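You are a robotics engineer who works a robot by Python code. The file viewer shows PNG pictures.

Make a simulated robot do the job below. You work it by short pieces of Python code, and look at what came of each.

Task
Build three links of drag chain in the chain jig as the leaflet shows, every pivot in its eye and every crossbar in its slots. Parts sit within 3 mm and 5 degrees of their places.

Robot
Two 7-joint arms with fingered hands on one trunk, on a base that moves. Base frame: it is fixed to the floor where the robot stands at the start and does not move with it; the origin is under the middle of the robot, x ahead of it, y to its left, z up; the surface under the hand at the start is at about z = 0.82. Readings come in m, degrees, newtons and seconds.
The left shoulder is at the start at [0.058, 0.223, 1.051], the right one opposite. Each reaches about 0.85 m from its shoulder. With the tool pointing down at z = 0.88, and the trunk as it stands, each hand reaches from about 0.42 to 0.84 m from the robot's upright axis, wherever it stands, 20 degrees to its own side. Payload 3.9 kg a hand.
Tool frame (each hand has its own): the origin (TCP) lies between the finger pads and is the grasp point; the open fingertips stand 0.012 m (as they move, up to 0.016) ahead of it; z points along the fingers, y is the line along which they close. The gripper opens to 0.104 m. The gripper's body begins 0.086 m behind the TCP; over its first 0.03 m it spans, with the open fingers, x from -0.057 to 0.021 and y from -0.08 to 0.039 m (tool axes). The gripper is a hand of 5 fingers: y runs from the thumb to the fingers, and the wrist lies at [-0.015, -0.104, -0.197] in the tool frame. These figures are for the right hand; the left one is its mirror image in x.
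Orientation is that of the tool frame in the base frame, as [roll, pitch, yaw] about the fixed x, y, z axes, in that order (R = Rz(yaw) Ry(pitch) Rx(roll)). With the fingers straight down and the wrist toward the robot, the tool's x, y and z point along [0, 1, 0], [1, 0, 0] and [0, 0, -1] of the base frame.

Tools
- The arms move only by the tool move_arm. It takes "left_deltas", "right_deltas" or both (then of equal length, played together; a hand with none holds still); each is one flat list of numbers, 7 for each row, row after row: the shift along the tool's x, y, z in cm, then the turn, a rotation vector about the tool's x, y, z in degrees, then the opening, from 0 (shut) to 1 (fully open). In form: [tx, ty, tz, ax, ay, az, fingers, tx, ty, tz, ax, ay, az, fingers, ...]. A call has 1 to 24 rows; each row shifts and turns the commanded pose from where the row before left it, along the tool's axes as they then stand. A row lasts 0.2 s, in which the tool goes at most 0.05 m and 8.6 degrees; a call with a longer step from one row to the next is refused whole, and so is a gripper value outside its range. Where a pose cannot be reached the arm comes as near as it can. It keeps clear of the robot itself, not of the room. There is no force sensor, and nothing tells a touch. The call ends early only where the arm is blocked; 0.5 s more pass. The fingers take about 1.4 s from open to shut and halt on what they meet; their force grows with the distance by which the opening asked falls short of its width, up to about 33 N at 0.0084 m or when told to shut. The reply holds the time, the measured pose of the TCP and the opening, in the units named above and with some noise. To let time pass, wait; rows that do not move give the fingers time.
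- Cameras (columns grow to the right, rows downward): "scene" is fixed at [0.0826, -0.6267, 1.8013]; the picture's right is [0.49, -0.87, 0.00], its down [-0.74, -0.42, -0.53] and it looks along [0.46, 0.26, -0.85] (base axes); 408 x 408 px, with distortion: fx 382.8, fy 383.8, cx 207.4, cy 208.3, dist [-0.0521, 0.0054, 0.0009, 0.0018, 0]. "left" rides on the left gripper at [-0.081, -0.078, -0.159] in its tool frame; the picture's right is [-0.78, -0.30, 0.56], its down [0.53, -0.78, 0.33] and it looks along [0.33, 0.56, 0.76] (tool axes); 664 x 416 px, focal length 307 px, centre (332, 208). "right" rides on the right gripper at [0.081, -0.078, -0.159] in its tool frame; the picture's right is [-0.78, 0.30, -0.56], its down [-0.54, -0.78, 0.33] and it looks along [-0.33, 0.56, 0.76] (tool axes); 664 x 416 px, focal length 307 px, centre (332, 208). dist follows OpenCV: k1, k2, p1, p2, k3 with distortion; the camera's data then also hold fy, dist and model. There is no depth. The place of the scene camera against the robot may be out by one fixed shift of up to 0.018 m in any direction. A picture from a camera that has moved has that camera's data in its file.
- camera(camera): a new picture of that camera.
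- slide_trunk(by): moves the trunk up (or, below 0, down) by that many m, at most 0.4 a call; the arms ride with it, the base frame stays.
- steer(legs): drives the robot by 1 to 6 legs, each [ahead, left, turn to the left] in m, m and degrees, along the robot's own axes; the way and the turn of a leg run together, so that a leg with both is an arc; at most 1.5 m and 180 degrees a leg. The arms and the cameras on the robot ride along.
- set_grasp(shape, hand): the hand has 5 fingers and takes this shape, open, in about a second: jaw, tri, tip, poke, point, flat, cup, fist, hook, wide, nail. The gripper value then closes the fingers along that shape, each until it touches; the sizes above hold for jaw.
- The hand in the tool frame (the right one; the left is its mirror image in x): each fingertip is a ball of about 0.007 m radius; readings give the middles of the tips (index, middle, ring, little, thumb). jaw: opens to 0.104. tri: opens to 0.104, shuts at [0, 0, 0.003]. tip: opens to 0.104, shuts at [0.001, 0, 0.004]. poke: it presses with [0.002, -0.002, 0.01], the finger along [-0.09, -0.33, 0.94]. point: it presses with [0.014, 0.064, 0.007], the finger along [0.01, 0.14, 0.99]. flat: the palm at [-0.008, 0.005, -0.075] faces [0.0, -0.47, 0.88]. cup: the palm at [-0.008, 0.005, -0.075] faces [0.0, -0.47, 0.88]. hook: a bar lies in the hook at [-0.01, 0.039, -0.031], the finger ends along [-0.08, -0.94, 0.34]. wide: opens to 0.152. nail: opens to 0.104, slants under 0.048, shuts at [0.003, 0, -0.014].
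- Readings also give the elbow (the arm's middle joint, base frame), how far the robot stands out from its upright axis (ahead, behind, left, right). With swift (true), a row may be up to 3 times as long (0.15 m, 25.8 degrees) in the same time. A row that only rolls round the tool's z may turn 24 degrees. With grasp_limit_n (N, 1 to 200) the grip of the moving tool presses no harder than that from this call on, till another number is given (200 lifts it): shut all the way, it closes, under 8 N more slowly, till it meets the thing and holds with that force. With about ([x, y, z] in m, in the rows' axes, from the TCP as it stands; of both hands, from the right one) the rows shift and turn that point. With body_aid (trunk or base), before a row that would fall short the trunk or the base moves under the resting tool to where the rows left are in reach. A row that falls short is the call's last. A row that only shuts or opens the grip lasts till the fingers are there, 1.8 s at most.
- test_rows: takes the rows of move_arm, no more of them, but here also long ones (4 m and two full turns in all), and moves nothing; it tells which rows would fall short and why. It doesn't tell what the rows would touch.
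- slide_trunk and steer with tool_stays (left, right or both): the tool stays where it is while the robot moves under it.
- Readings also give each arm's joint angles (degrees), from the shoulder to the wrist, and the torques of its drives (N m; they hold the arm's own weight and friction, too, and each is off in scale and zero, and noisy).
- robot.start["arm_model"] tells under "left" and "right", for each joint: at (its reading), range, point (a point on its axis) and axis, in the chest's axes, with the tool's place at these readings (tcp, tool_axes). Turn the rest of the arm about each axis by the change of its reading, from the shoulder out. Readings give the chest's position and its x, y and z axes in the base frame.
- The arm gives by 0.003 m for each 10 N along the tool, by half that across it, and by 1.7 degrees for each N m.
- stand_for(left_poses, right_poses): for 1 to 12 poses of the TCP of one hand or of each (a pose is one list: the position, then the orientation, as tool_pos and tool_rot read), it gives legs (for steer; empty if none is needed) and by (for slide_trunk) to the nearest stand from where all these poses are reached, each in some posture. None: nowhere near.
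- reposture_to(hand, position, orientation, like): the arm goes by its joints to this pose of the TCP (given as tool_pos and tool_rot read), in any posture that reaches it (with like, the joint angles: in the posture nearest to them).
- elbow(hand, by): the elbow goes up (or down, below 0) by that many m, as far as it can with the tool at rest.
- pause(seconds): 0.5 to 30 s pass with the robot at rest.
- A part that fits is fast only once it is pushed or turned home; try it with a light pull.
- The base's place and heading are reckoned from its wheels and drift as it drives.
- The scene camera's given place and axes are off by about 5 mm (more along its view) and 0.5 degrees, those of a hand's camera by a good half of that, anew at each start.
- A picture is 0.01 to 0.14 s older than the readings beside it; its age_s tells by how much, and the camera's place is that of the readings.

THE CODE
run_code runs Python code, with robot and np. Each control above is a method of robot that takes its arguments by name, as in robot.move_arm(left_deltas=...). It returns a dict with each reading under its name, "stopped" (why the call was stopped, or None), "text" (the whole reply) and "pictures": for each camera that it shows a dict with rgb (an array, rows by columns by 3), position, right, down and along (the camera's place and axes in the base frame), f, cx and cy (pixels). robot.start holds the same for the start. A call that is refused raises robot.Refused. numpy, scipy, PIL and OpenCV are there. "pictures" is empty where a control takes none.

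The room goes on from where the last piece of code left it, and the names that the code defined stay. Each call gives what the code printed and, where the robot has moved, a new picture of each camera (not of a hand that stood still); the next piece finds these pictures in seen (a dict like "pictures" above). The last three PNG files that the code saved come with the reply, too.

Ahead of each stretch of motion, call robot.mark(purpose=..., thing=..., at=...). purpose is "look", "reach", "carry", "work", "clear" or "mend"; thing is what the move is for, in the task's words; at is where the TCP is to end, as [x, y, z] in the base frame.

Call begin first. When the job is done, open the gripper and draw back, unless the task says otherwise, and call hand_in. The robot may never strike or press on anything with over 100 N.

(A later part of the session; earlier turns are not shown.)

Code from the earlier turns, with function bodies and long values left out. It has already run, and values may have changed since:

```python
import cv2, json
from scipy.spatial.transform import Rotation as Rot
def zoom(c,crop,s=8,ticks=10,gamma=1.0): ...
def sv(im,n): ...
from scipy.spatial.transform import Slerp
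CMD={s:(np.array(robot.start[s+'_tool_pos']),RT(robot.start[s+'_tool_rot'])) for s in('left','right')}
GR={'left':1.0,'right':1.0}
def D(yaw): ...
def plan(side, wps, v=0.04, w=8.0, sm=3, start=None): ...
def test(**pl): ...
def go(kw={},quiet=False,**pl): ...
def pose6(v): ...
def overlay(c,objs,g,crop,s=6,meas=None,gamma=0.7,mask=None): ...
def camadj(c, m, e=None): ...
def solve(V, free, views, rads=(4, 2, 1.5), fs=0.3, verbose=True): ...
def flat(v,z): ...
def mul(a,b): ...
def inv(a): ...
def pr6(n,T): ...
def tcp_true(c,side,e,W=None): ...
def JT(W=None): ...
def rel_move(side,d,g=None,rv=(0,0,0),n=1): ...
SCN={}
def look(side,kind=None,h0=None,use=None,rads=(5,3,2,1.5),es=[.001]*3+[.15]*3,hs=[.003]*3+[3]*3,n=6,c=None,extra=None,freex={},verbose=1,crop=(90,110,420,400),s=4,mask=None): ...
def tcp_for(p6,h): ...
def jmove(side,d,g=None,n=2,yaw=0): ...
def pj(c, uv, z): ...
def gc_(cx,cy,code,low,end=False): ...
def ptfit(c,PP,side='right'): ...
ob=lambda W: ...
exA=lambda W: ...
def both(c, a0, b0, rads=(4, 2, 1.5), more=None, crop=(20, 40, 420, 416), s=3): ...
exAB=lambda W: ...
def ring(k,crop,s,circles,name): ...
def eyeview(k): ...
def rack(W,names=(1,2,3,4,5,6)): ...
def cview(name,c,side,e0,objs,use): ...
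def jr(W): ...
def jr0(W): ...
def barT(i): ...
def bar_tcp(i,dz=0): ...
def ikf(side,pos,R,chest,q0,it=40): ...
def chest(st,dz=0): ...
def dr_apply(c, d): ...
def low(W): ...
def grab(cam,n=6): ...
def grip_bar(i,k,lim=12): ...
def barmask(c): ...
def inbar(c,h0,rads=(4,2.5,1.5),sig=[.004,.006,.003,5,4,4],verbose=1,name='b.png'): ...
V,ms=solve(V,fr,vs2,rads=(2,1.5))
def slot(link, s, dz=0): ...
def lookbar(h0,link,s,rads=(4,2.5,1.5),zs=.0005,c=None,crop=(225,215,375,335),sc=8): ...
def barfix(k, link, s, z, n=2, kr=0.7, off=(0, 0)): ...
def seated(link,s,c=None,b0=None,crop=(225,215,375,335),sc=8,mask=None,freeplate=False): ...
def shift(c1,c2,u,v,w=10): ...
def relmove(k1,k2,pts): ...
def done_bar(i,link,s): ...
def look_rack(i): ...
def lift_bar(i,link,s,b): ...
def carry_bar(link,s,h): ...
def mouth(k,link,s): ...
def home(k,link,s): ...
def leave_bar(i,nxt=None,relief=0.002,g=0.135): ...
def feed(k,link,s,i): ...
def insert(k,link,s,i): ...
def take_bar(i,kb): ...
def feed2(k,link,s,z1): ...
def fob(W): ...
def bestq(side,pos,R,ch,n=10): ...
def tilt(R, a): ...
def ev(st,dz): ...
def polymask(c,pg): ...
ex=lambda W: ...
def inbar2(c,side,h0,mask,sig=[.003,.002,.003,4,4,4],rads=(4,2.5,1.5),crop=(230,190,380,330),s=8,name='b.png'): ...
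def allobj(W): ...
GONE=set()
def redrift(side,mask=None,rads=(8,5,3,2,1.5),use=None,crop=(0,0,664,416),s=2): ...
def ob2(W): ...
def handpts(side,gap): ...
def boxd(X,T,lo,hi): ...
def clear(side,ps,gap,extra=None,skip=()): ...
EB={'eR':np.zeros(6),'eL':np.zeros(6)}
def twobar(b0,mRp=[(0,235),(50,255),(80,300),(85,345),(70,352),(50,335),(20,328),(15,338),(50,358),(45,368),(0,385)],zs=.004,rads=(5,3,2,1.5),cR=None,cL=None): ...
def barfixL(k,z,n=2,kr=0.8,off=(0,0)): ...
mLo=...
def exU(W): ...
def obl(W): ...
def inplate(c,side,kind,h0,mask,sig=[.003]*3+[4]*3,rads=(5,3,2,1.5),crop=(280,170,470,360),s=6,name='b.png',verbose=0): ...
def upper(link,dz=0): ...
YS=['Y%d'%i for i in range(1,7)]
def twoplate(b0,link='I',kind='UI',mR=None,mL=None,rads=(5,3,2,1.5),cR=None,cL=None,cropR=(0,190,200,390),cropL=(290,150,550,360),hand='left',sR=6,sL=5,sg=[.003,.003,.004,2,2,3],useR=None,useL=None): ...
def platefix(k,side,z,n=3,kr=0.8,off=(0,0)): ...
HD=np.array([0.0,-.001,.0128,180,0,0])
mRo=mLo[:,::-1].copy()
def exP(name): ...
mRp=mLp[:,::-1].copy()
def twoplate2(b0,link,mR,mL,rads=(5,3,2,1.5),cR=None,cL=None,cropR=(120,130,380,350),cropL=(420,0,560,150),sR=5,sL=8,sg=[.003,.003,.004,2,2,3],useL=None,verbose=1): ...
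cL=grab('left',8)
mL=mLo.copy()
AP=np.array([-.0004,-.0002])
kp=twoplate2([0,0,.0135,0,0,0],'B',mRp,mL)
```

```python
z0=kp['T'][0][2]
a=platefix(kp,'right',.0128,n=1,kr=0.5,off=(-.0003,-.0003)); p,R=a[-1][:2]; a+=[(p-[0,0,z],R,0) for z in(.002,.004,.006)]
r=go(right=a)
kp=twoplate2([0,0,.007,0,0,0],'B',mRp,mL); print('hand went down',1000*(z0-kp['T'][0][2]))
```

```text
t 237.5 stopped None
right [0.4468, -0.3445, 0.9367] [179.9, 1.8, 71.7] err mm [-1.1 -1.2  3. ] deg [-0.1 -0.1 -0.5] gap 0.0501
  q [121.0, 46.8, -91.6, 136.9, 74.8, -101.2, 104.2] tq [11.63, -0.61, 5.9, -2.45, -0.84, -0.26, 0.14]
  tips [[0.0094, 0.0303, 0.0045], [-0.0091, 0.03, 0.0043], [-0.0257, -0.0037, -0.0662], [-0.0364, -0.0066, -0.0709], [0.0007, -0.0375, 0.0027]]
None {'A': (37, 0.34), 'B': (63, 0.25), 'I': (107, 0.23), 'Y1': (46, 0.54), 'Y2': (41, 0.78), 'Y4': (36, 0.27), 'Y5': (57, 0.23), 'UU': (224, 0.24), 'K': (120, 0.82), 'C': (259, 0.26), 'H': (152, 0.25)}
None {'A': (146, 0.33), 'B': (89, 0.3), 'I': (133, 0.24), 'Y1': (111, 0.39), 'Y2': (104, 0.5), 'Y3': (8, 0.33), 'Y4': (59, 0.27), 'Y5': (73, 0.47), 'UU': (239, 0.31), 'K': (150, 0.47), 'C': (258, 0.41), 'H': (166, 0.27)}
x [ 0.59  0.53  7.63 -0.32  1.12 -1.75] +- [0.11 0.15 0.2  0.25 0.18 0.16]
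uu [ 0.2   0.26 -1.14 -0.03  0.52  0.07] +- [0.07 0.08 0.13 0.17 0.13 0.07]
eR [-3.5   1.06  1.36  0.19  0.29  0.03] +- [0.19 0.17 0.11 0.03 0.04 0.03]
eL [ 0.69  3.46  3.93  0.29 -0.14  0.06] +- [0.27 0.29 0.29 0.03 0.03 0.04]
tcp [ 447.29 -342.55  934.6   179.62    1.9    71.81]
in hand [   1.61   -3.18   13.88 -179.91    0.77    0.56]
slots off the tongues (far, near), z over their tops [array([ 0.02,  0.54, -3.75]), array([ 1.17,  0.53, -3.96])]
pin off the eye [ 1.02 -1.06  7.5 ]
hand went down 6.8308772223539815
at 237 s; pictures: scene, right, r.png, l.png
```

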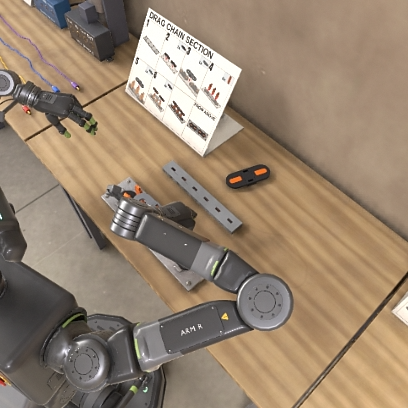

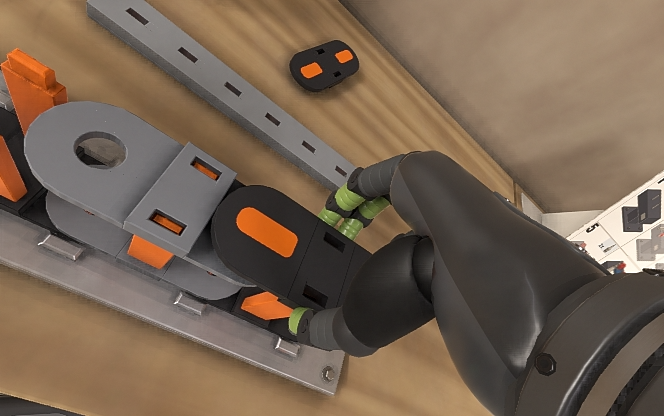

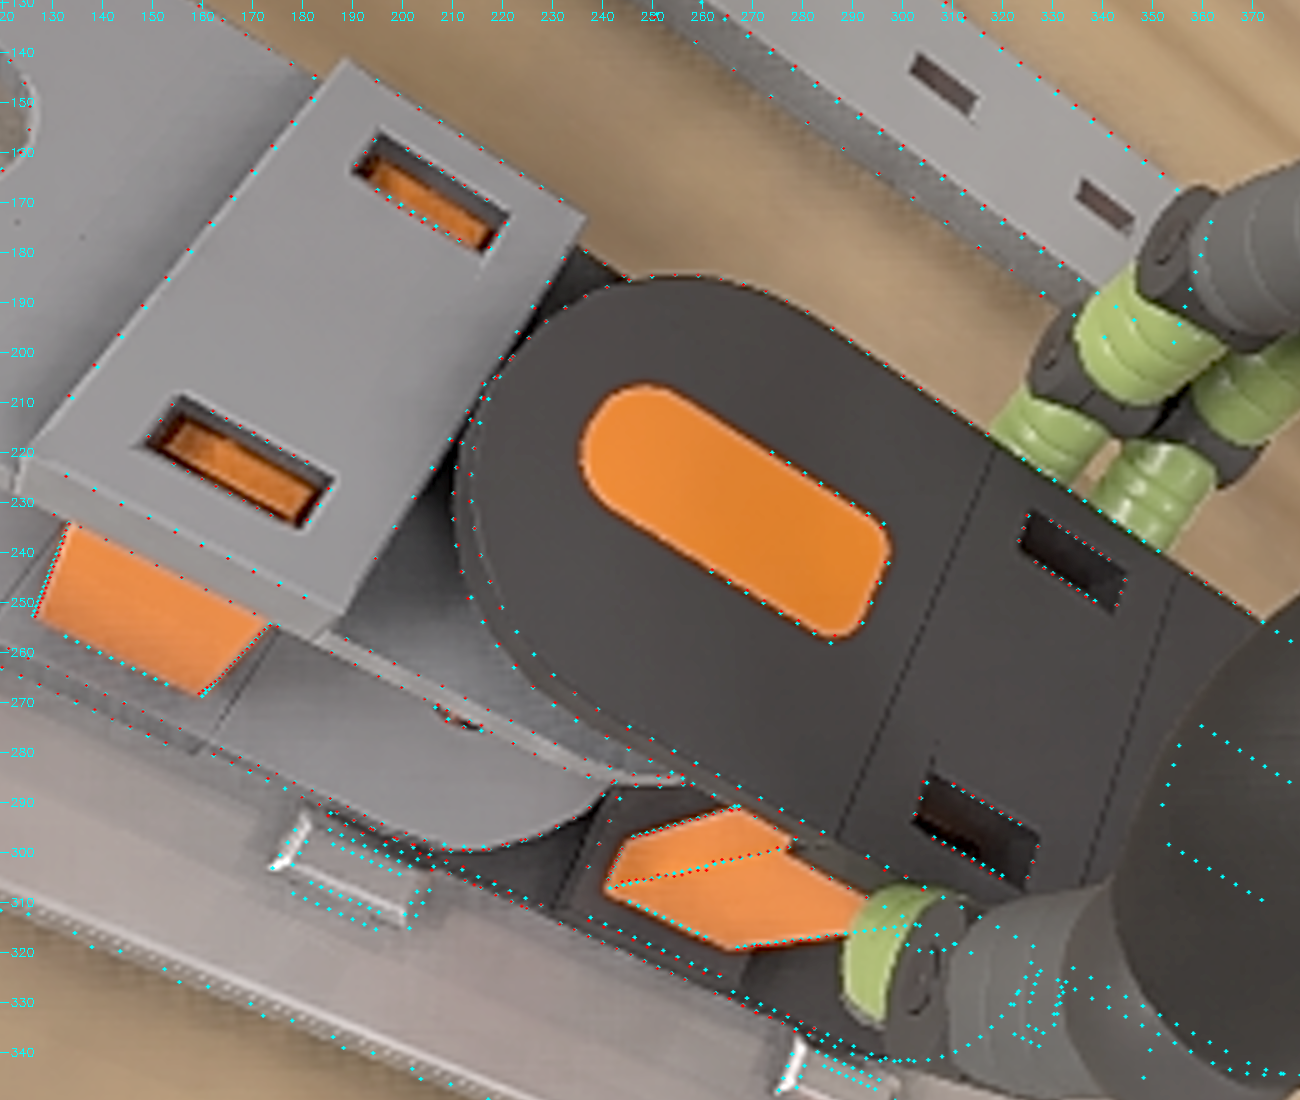

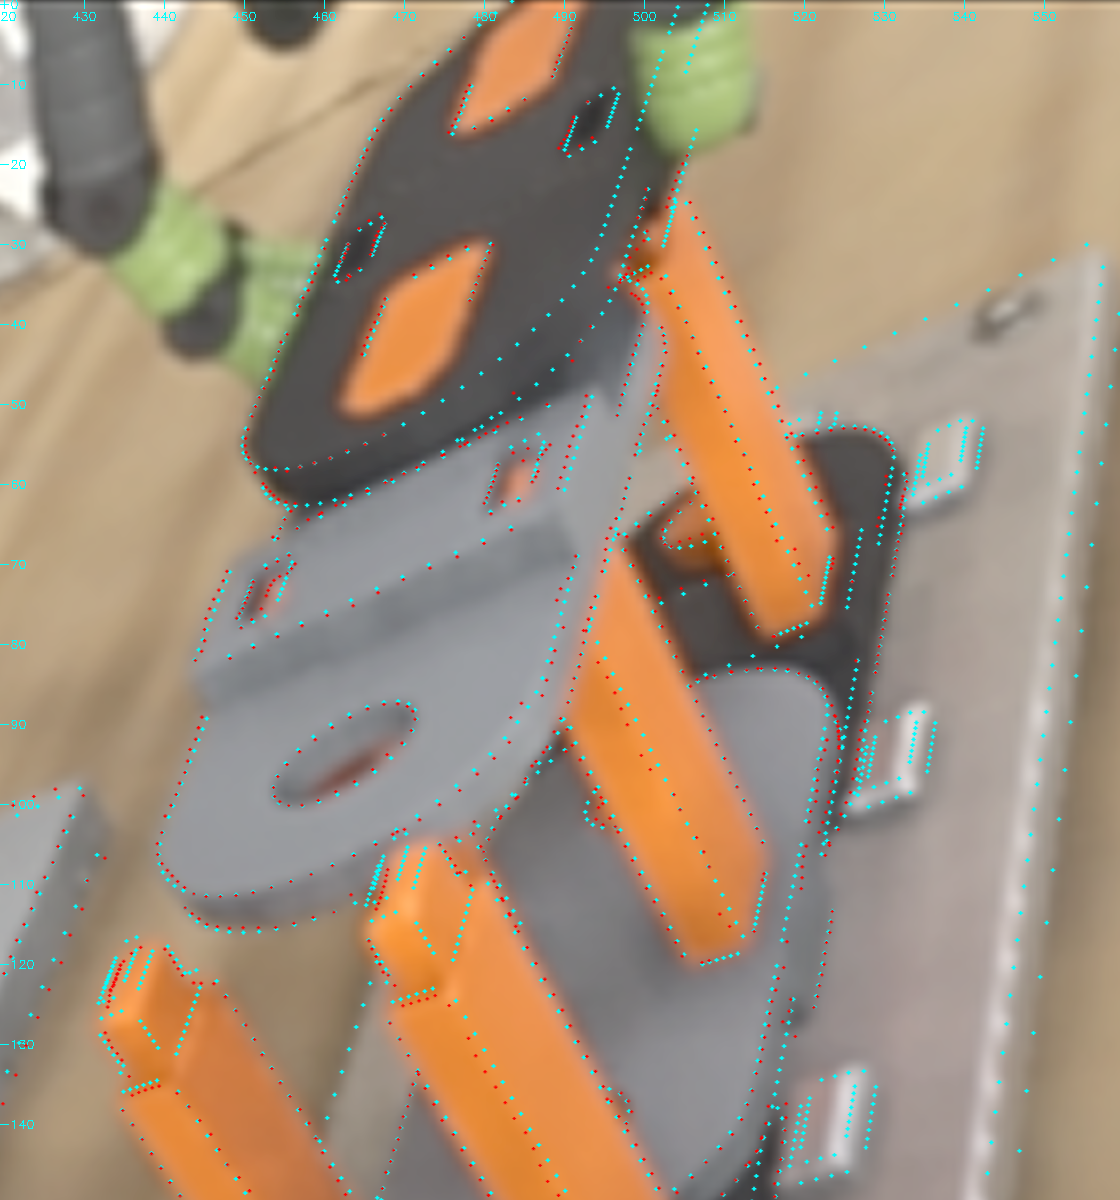

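```python
z0=kp['T'][0][2]
a=platefix(kp,'right',.0068,n=2,kr=0.75,off=(-.0003,.0002)); p,R=a[-1][:2]; a+=[(p-[0,0,z],R,0) for z in(.0015,.003)]
r=go(right=a)
kp=twoplate2([0,0,.004,0,0,0],'B',mRp,mL); print('hand went down',1000*(z0-kp['T'][0][2]))
```

```text
t 238.6 stopped None
right [0.4478, -0.3463, 0.9301] [-180.0, 0.9, 72.9] err mm [ 0.4 -2.6 -0.6] deg [ 0.2  0.1 -0.2] gap 0.0499
  q [120.1, 48.2, -91.7, 137.7, 73.2, -99.7, 103.2] tq [11.79, -1.33, 6.02, -2.87, -0.82, -0.19, 0.07]
  tips [[0.0094, 0.0303, 0.0045], [-0.0091, 0.03, 0.0043], [-0.0257, -0.0037, -0.0662], [-0.0364, -0.0066, -0.0709], [0.0007, -0.0375, 0.0027]]
None {'A': (37, 0.3), 'B': (63, 0.24), 'I': (113, 0.22), 'Y1': (46, 0.47), 'Y2': (39, 0.63), 'Y4': (38, 0.27), 'Y5': (51, 0.31), 'UU': (223, 0.25), 'K': (117, 0.91), 'C': (265, 0.19), 'H': (153, 0.25)}
None {'A': (148, 0.29), 'B': (99, 0.28), 'I': (136, 0.28), 'Y1': (111, 0.32), 'Y2': (104, 0.55), 'Y3': (8, 0.33), 'Y4': (52, 0.22), 'Y5': (65, 0.34), 'UU': (223, 0.33), 'K': (149, 0.49), 'C': (258, 0.34), 'H': (165, 0.26)}
x [-0.45 -0.28  2.54 -0.34  0.68  0.52] +- [0.11 0.15 0.2  0.25 0.18 0.15]
uu [ 0.28  0.24 -1.03 -0.07  0.65  0.01] +- [0.07 0.08 0.14 0.16 0.13 0.07]
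eR [-4.87  0.07  0.45  0.19  0.37  0.09] +- [0.18 0.16 0.11 0.03 0.04 0.03]
eL [ 0.78  3.6   3.81  0.3  -0.16  0.07] +- [0.27 0.29 0.29 0.03 0.03 0.04]
tcp [ 447.86 -343.52  929.35  179.52    1.27   72.95]
in hand [   1.23   -3.2    13.73 -179.87    0.59   -0.57]
slots off the tongues (far, near), z over their tops [array([-0.27, -0.27, -8.84]), array([-0.62, -0.28, -9.07])]
pin off the eye [-0.05 -0.13  2.51]
hand went down 5.25748704923501
at 239 s; pictures: scene, right, r.png, l.png
```

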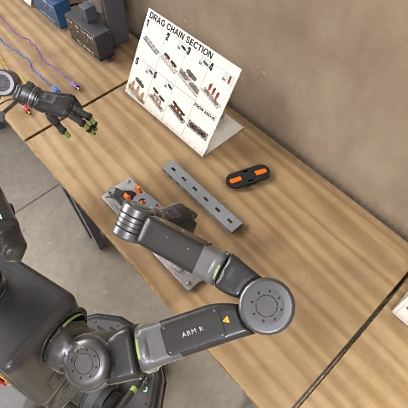

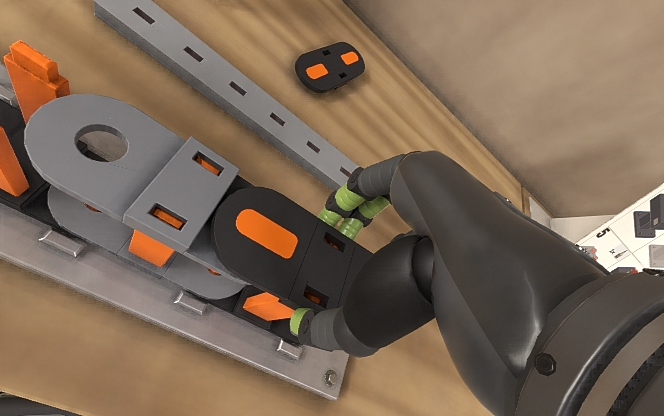

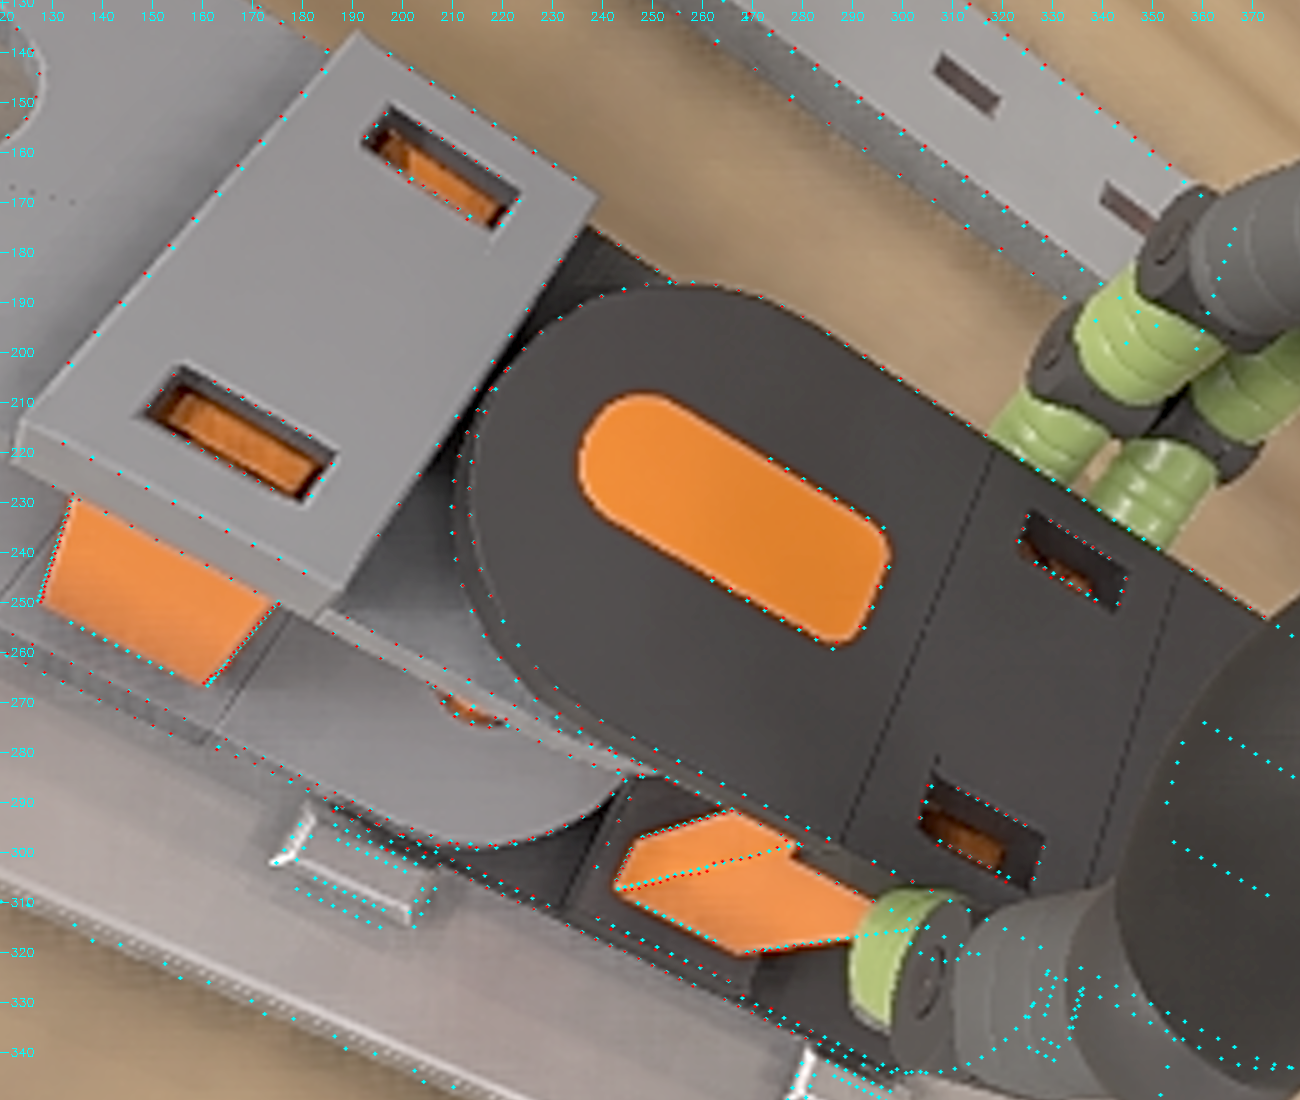

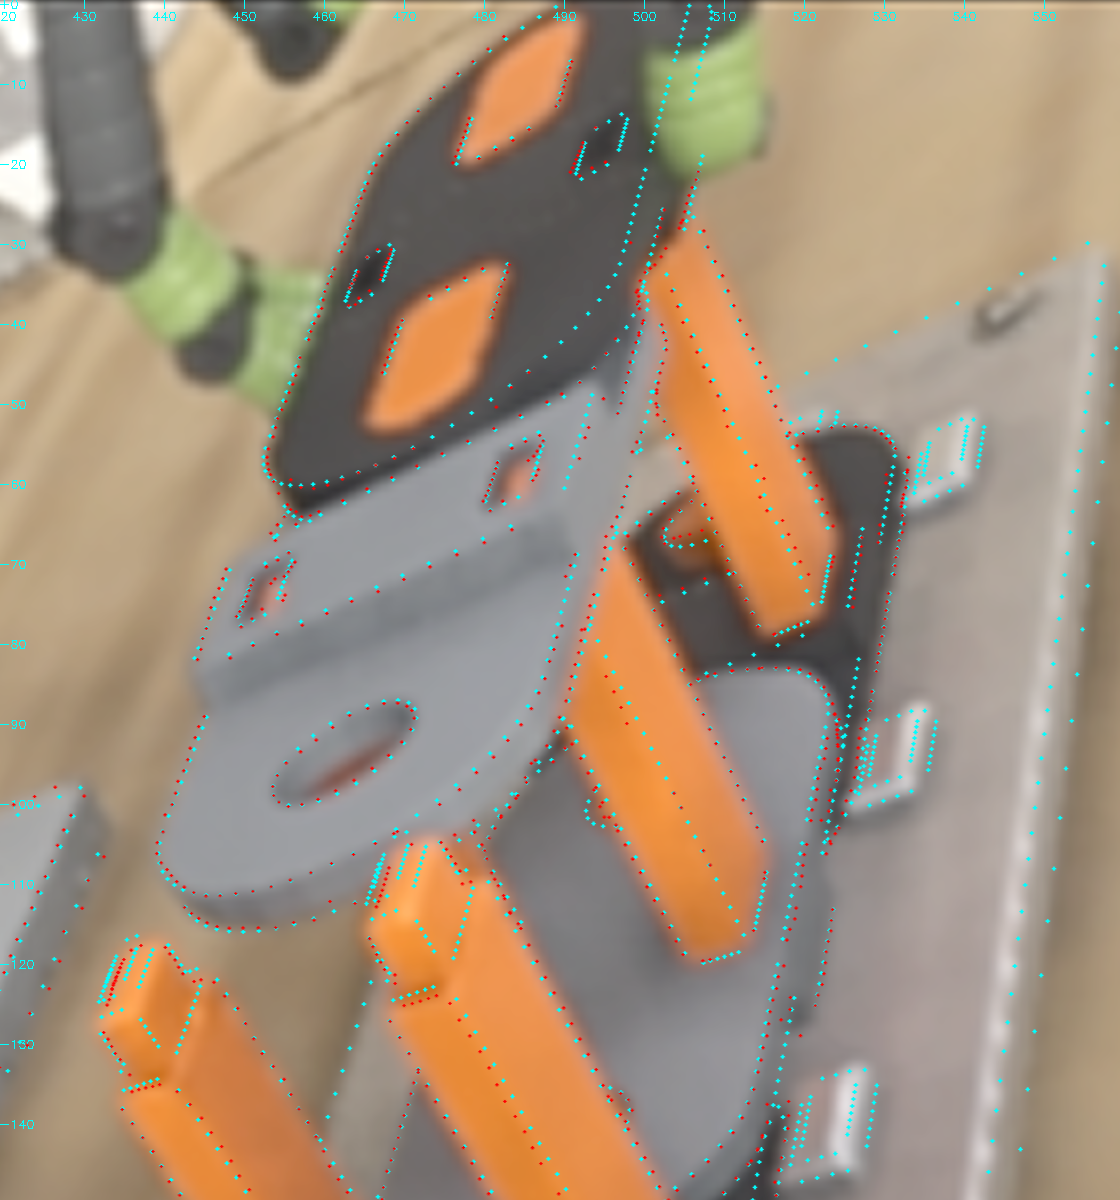

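```python
z0=kp['T'][0][2]
robot.mark(purpose='work',thing='upper outer plate (first): press home',at=(kp['T'][0]-[0,0,.0035]).tolist())
r=go(right=jmove('right',[0,0,-.0058],n=4))
kp=twoplate2([0,0,-.0005,0,0,0],'B',mRp,mL); print('hand went down',1000*(z0-kp['T'][0][2]))
```

```text
t 239.7 stopped None
right [0.4464, -0.3447, 0.9285] [-180.0, 0.9, 72.9] err mm [-1.5 -1.2  5. ] deg [ 0.5  0.4 -0.1] gap 0.0502
  q [119.6, 48.1, -92.1, 138.0, 72.4, -99.5, 103.6] tq [10.58, -0.5, 5.21, -2.16, -0.7, -0.23, 0.02]
  tips [[0.0094, 0.0303, 0.0045], [-0.0085, 0.0299, 0.0039], [-0.0257, -0.0037, -0.0662], [-0.0364, -0.0066, -0.0709], [0.0001, -0.0361, 0.0033]]
None {'A': (36, 0.26), 'B': (58, 0.3), 'I': (114, 0.26), 'Y1': (47, 0.53), 'Y2': (39, 0.71), 'Y4': (37, 0.21), 'Y5': (46, 0.38), 'UU': (221, 0.25), 'K': (116, 0.95), 'C': (264, 0.2), 'H': (134, 0.22)}
None {'A': (146, 0.31), 'B': (98, 0.3), 'I': (136, 0.28), 'Y1': (111, 0.32), 'Y2': (104, 0.55), 'Y3': (8, 0.44), 'Y4': (55, 0.27), 'Y5': (64, 0.45), 'UU': (230, 0.31), 'K': (152, 0.53), 'C': (258, 0.34), 'H': (175, 0.28)}
x [-0.18  0.04 -1.28 -0.38  0.01  0.92] +- [0.12 0.15 0.19 0.24 0.16 0.15]
uu [-0.    0.49 -1.03 -0.09  0.71 -0.63] +- [0.07 0.08 0.14 0.16 0.13 0.07]
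eR [-3.95  1.54  1.07  0.25  0.48 -0.  ] +- [0.18 0.16 0.11 0.03 0.04 0.03]
eL [ 0.98  3.66  3.78  0.31 -0.17  0.05] +- [0.27 0.29 0.29 0.03 0.03 0.04]
tcp [ 447.55 -343.05  925.35  179.43    1.19   72.94]
in hand [   1.13   -3.1    13.55 -179.83    1.19   -0.97]
slots off the tongues (far, near), z over their tops [array([  0.13,   0.04, -12.65]), array([ -0.48,   0.03, -12.9 ])]
pin off the eye [ 0.53 -0.25 -0.81]
hand went down 3.9986995774292655
at 240 s; pictures: scene, right, r.png, l.png
```

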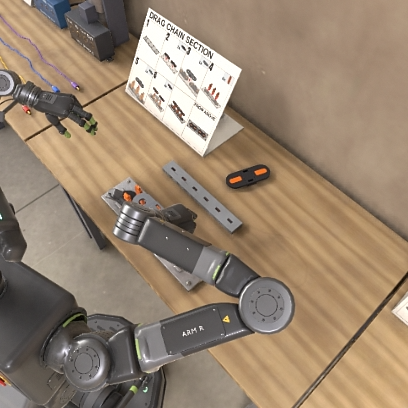

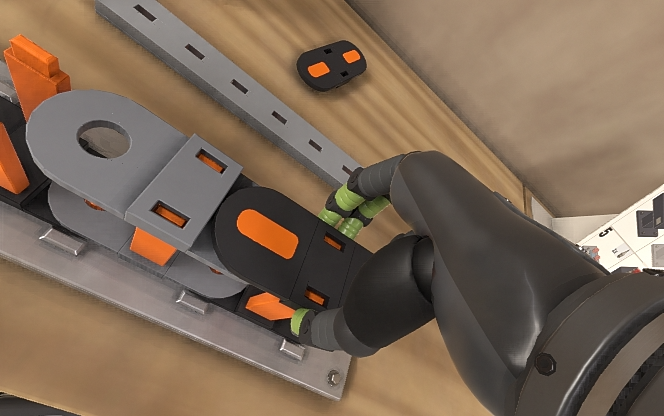

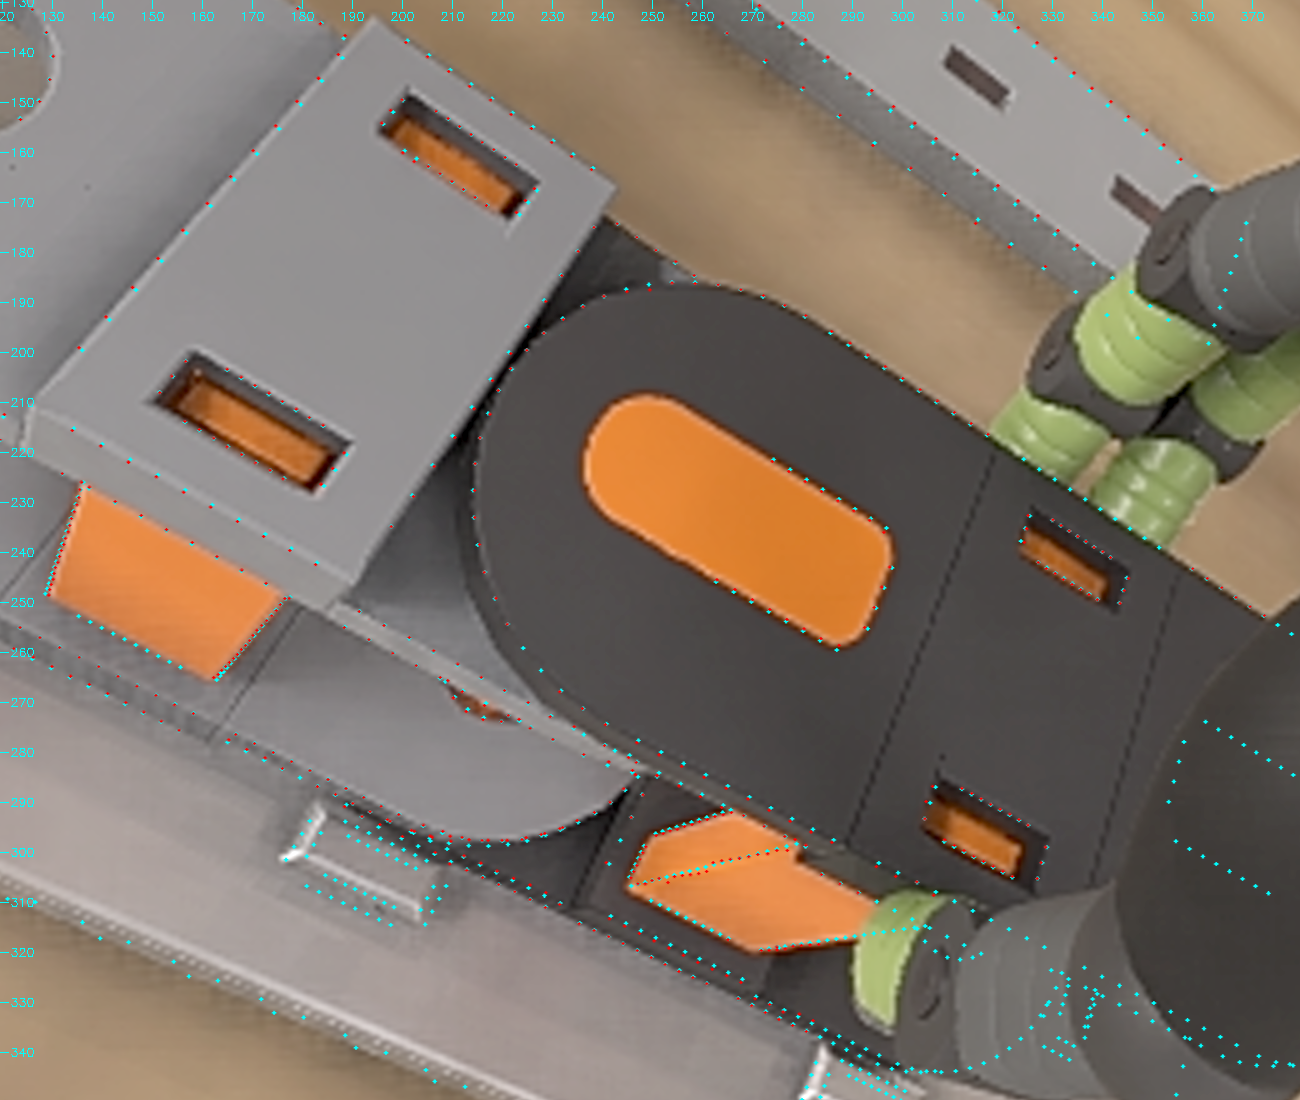

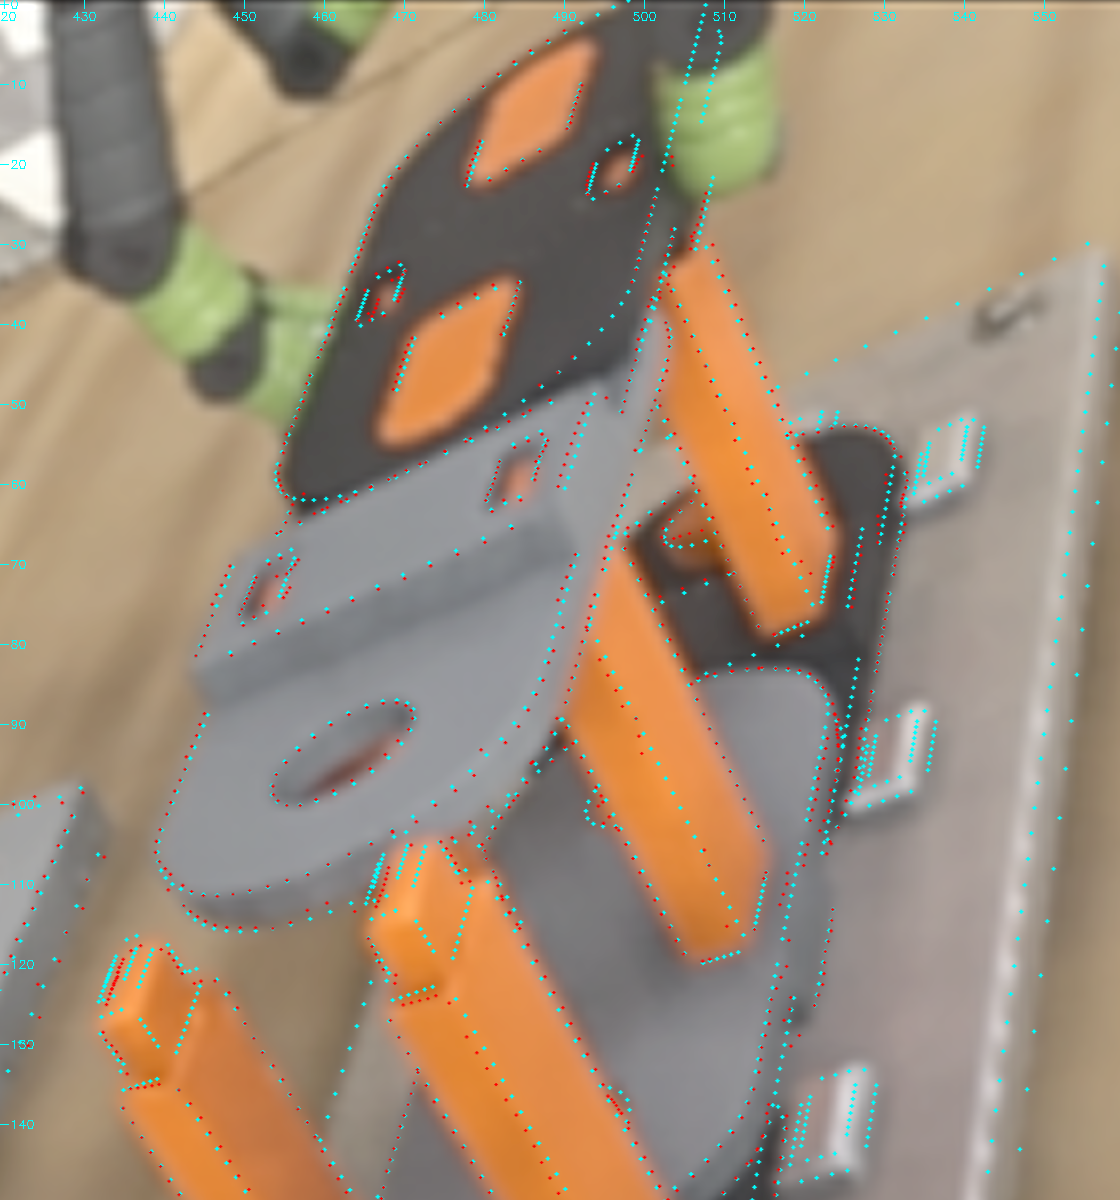

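```python
SCN['UB']=('UO',upper('B',-.001)); p,R=CMD['right']; g=0.68
p1=p+[0,0,.0017]
a=[(p1,R,0),(p1,R,g)]+[(p1+[0,0,z],R,g) for z in(.006,.018)]
Cw=flat([V['C'][0],V['C'][1],V['C'][2]+180],V['zt']); TC=mul(Cw,inv(pose6(HD))); pr6('TC',TC)
g0=GR['right']; GR['right']=g
pr=plan('right',[(p1+[.012,-.003,.04],R,g,.025),(np.array([.62,-.38,.955]),D(112),.72),(TC[0]+[-.012,0,.07],TC[1],.72),(TC[0]+[0,0,.036],TC[1],.72,.022)],v=0.042,w=8.2,sm=2,start=(a[-1][0],R)); GR['right']=g0
print(clear('right',pr,.07)); t=test(right=a+pr)
t=test(right=a+pr+[(TC[0],TC[1],.7)])
```

```text
TC [ 767.46 -398.64  831.44 -180.      0.    141.61]
[(20, 'Y5'), (28, 'Y5'), (27, 'Y6'), (35, 'Y6'), (60, 'Y6'), (90, 'Y6'), (122, 'Y6'), (156, 'Y6'), (170, 'Y6'), (185, 'Y6'), (196, 'Y6'), (194, 'Y6'), (192, 'Y6')]
17 rows: every row is in reach
right fingertips at the last pose, as now bent (base frame): [[0.777, -0.371, 0.862], [0.791, -0.382, 0.863], [0.783, -0.42, 0.931], [0.792, -0.429, 0.936], [0.743, -0.429, 0.862]]
18 rows: every row is in reach
right fingertips at the last pose, as now bent (base frame): [[0.777, -0.371, 0.826], [0.791, -0.381, 0.827], [0.783, -0.419, 0.895], [0.791, -0.428, 0.9], [0.743, -0.429, 0.826]]
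at 240 s; pictures: scene
```

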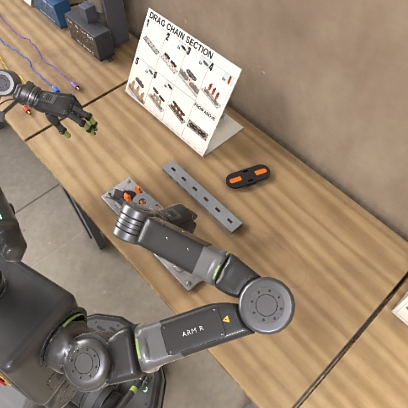

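```python
robot.mark(purpose='clear',thing='upper outer plate (first)',at=a[-1][0].tolist()); r=go(right=a,quiet=True)
robot.mark(purpose='reach',thing='upper outer plate (second)',at=TC[0].tolist()); r=go(right=pr)
kd=look('right',extra=exP('C'),freex={'u':(V['C']+[0,0,180],[.003,.003,1])},use=['P'],es=[.001,.001,.002]+[.15]*3,rads=(8,5,3,2,1.5),mask=mRo,crop=(185,185,385,370),s=6)
hC=mul(inv(kd['T']),flat(kd['W']['u'],V['zt'])); pr6('plate in tool',hC)
```

```text
t 245.5 stopped None
right [0.7674, -0.402, 0.8664] [179.7, -0.6, 141.6] err mm [-0.1 -3.4 -1. ] deg [ 0.6  0.3 -0. ] gap 0.076
  q [97.7, 21.8, -76.0, 27.4, 105.9, -69.7, -50.7] tq [21.79, 1.28, 4.16, 1.15, 0.54, 0.44, 0.11]
  tips [[0.0088, 0.0446, 0.0044], [-0.0087, 0.044, 0.0046], [-0.0253, -0.0073, -0.055], [-0.0355, -0.0086, -0.0621], [0.0, -0.0442, 0.0031]]
None {'P': (195, 0.14)}
e [ 0.28 -0.32 -0.94  0.06  0.01  0.02] +- [0.89 0.93 0.83 0.14 0.14 0.15]
u [ 765.93 -400.98  141.52] +- [1.22 1.1  0.18]
tcp [ 766.52 -401.04  867.42  179.76   -0.71  141.83]
plate in tool [  -0.1    -0.52   48.78 -179.76   -0.71    0.31]
at 245 s; pictures: scene, right, r.png
```

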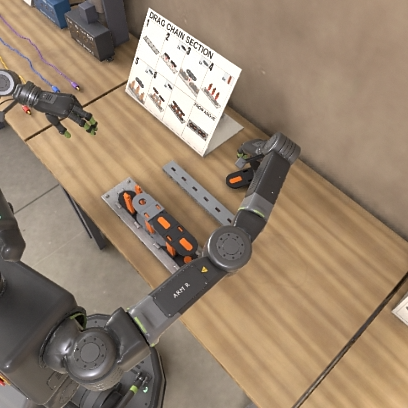

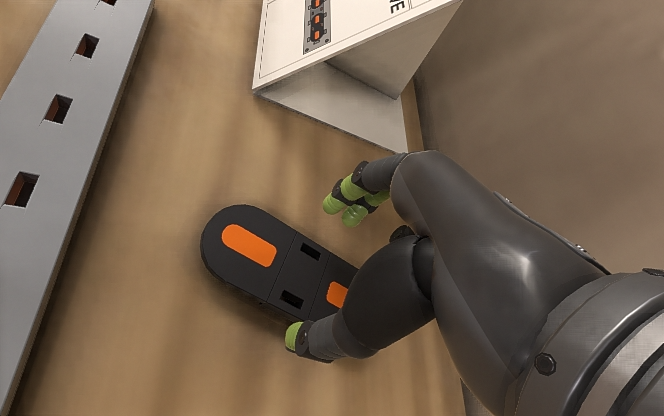

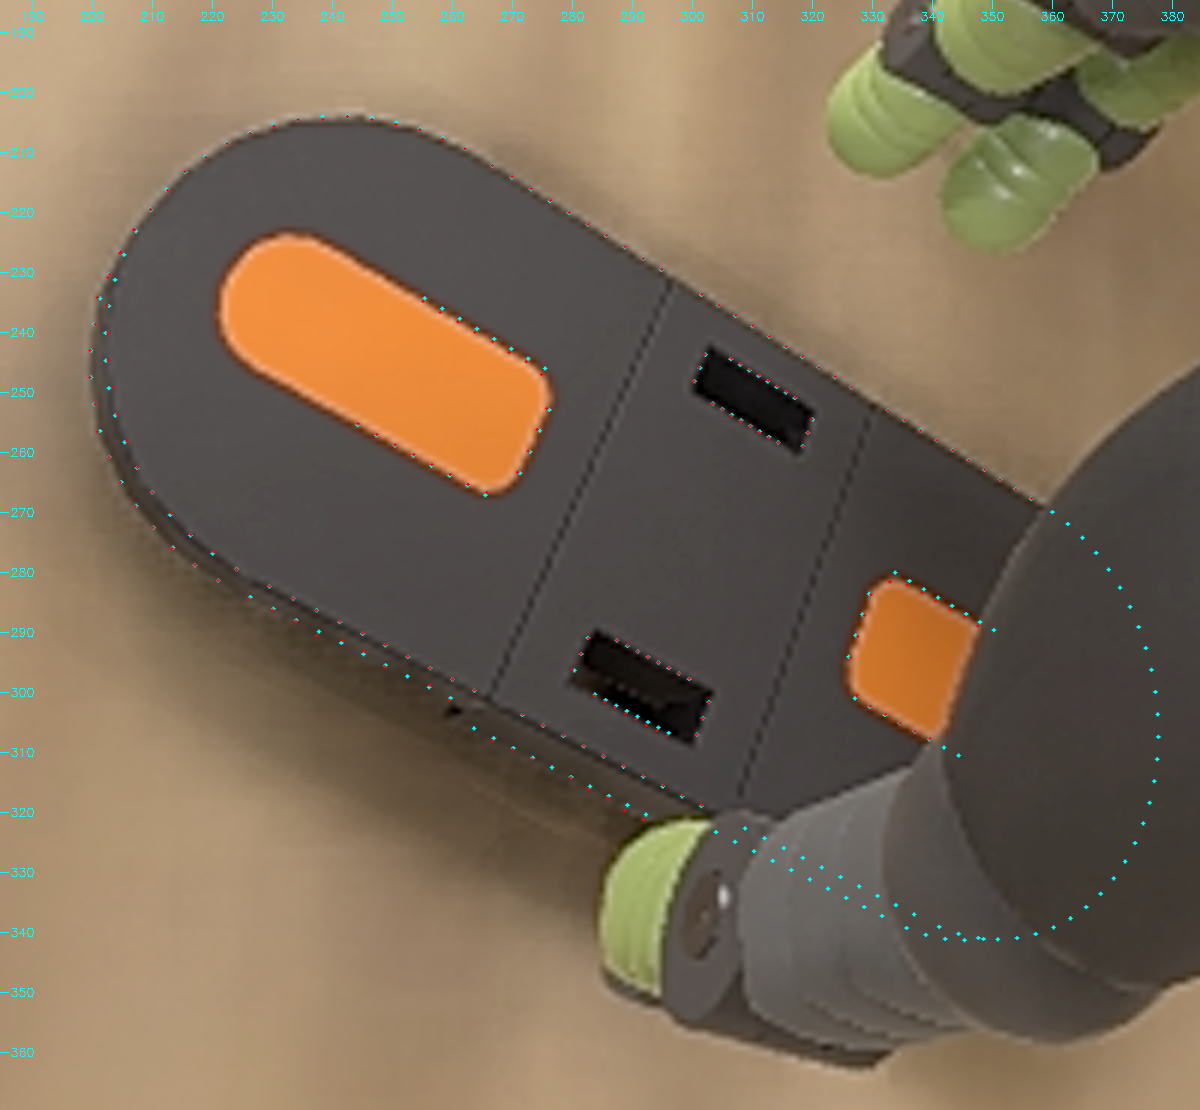

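```python
Cw=flat(kd['W']['u'],V['zt']); goal=mul(Cw,inv(pose6([0,-.0005,.0132,180,0,0]))); p,R=CMD['right']; sl_=Slerp([0,1],Rot.from_matrix([R,goal[1]]))
a=[(p+(goal[0]-p)*[fl,fl,f],sl_(fl).as_matrix(),g) for f,fl,g in((.3,.6,.72),(.6,1,.72),(.82,1,.70),(.95,1,.66),(1,1,.66))]
r=go(right=a)
kd=look('right',extra=exP('C'),freex={'u':(kd['W']['u'],[.002,.002,.5])},use=['P'],es=[.001,.001,.002]+[.15]*3,rads=(6,4,2.5,1.5),mask=mRo,crop=(195,170,395,360),s=6)
hC=mul(inv(kd['T']),flat(kd['W']['u'],V['zt'])); pr6('plate in tool',hC)
```

```text
t 246.9 stopped None
right [0.7653, -0.4009, 0.8326] [179.8, -0.2, 141.7] err mm [-0.9 -0.3  0.8] deg [0.3 0.  0.2] gap 0.0688
  q [95.8, 23.2, -80.6, 30.5, 109.5, -65.2, -50.8] tq [19.12, 0.55, 4.07, 0.06, 0.28, 0.29, 0.02]
  tips [[0.0086, 0.0414, 0.0044], [-0.0076, 0.0405, 0.0046], [-0.0253, -0.0073, -0.055], [-0.0355, -0.0086, -0.0621], [0.0, -0.0406, 0.0032]]
None {'P': (171, 0.14)}
e [ 0.35 -0.26 -1.31  0.02  0.01  0.01] +- [0.83 0.88 0.76 0.13 0.14 0.14]
u [ 765.56 -401.29  141.56] +- [1.09 0.99 0.18]
tcp [ 764.9  -399.25  832.93  179.8    -0.02  141.74]
plate in tool [  -1.78   -1.25   14.28 -179.8    -0.02    0.19]
at 247 s; pictures: scene, right, r.png
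```

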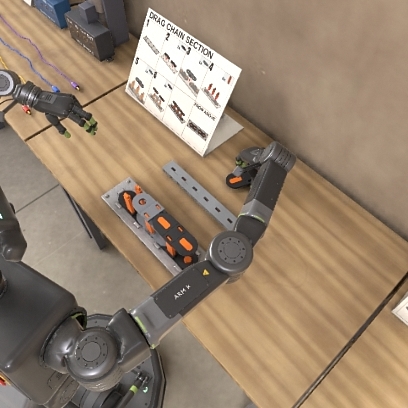

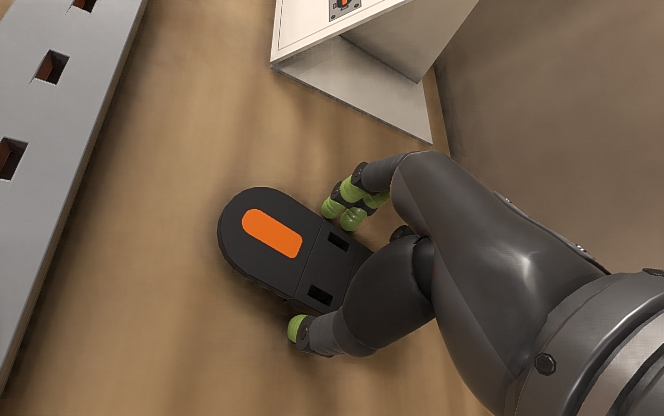

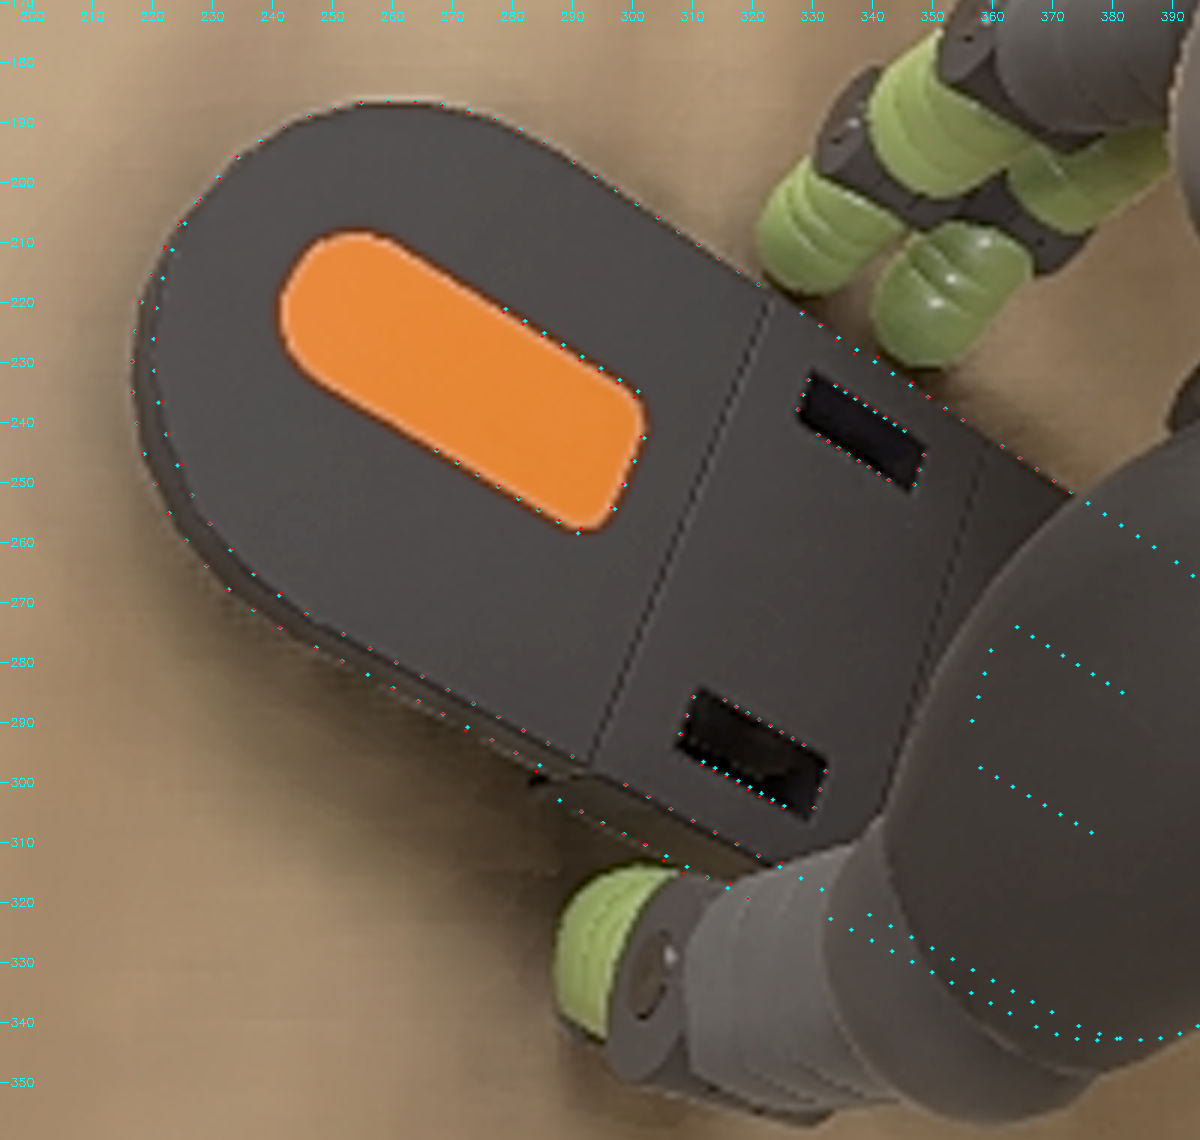

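```python
a=rel_move('right',[-.0013,-.0003,.0013],0.62,n=1); p,R=a[-1][:2]
r=go(right=a+[(p,R,0),(p,R,0)],kw=dict(grasp_limit_n=8))
robot.mark(purpose='carry',thing='upper outer plate (second)',at=[.499,-.170,.926])
r=go(right=[(p+[0,0,z],R,0) for z in(.003,.009,.018,.03)])
hC=inplate(grab('right',8),'right','UO',[0,-.001,.013,180,0,0],mRp,crop=(195,170,395,360),verbose=1)
```

```text
t 248.0 stopped None
right [0.7664, -0.4006, 0.8318] [180.0, 0.0, 141.7] err mm [ 0.7 -0.3  0.2] deg [-0.2  0.1 -0. ] gap 0.0521
  q [95.8, 22.7, -80.5, 29.5, 109.4, -65.5, -51.2] tq [17.31, 0.98, 3.34, 0.75, 0.32, 0.24, 0.09]
  tips [[0.0086, 0.0332, 0.0038], [-0.0091, 0.0332, 0.0025], [-0.0253, -0.0074, -0.0615], [-0.0367, -0.0073, -0.0665], [0.0002, -0.034, 0.0032]]
t 249.3 stopped None
right [0.7661, -0.4013, 0.8593] [180.0, -0.1, 141.7] err mm [ 0.4 -1.  -2.3] deg [-0.1  0.2 -0. ] gap 0.0511
  q [98.1, 23.6, -79.9, 31.2, 108.4, -67.6, -49.0] tq [21.66, 0.59, 4.81, 0.44, 0.62, 0.4, 0.11]
  tips [[0.0086, 0.0332, 0.0038], [-0.0079, 0.0325, 0.0036], [-0.0247, -0.004, -0.0657], [-0.0373, -0.0063, -0.0703], [0.0002, -0.034, 0.0032]]
None {'H': (155, 0.2)}
H [ -0.49  -0.01  14.36 180.13   0.     0.62] +- [0.13 0.21 0.31 0.31 0.46 0.26]
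in hand [  -0.49   -0.01   14.36 -179.87    0.      0.62]
at 249 s; pictures: scene, right, b.png
```

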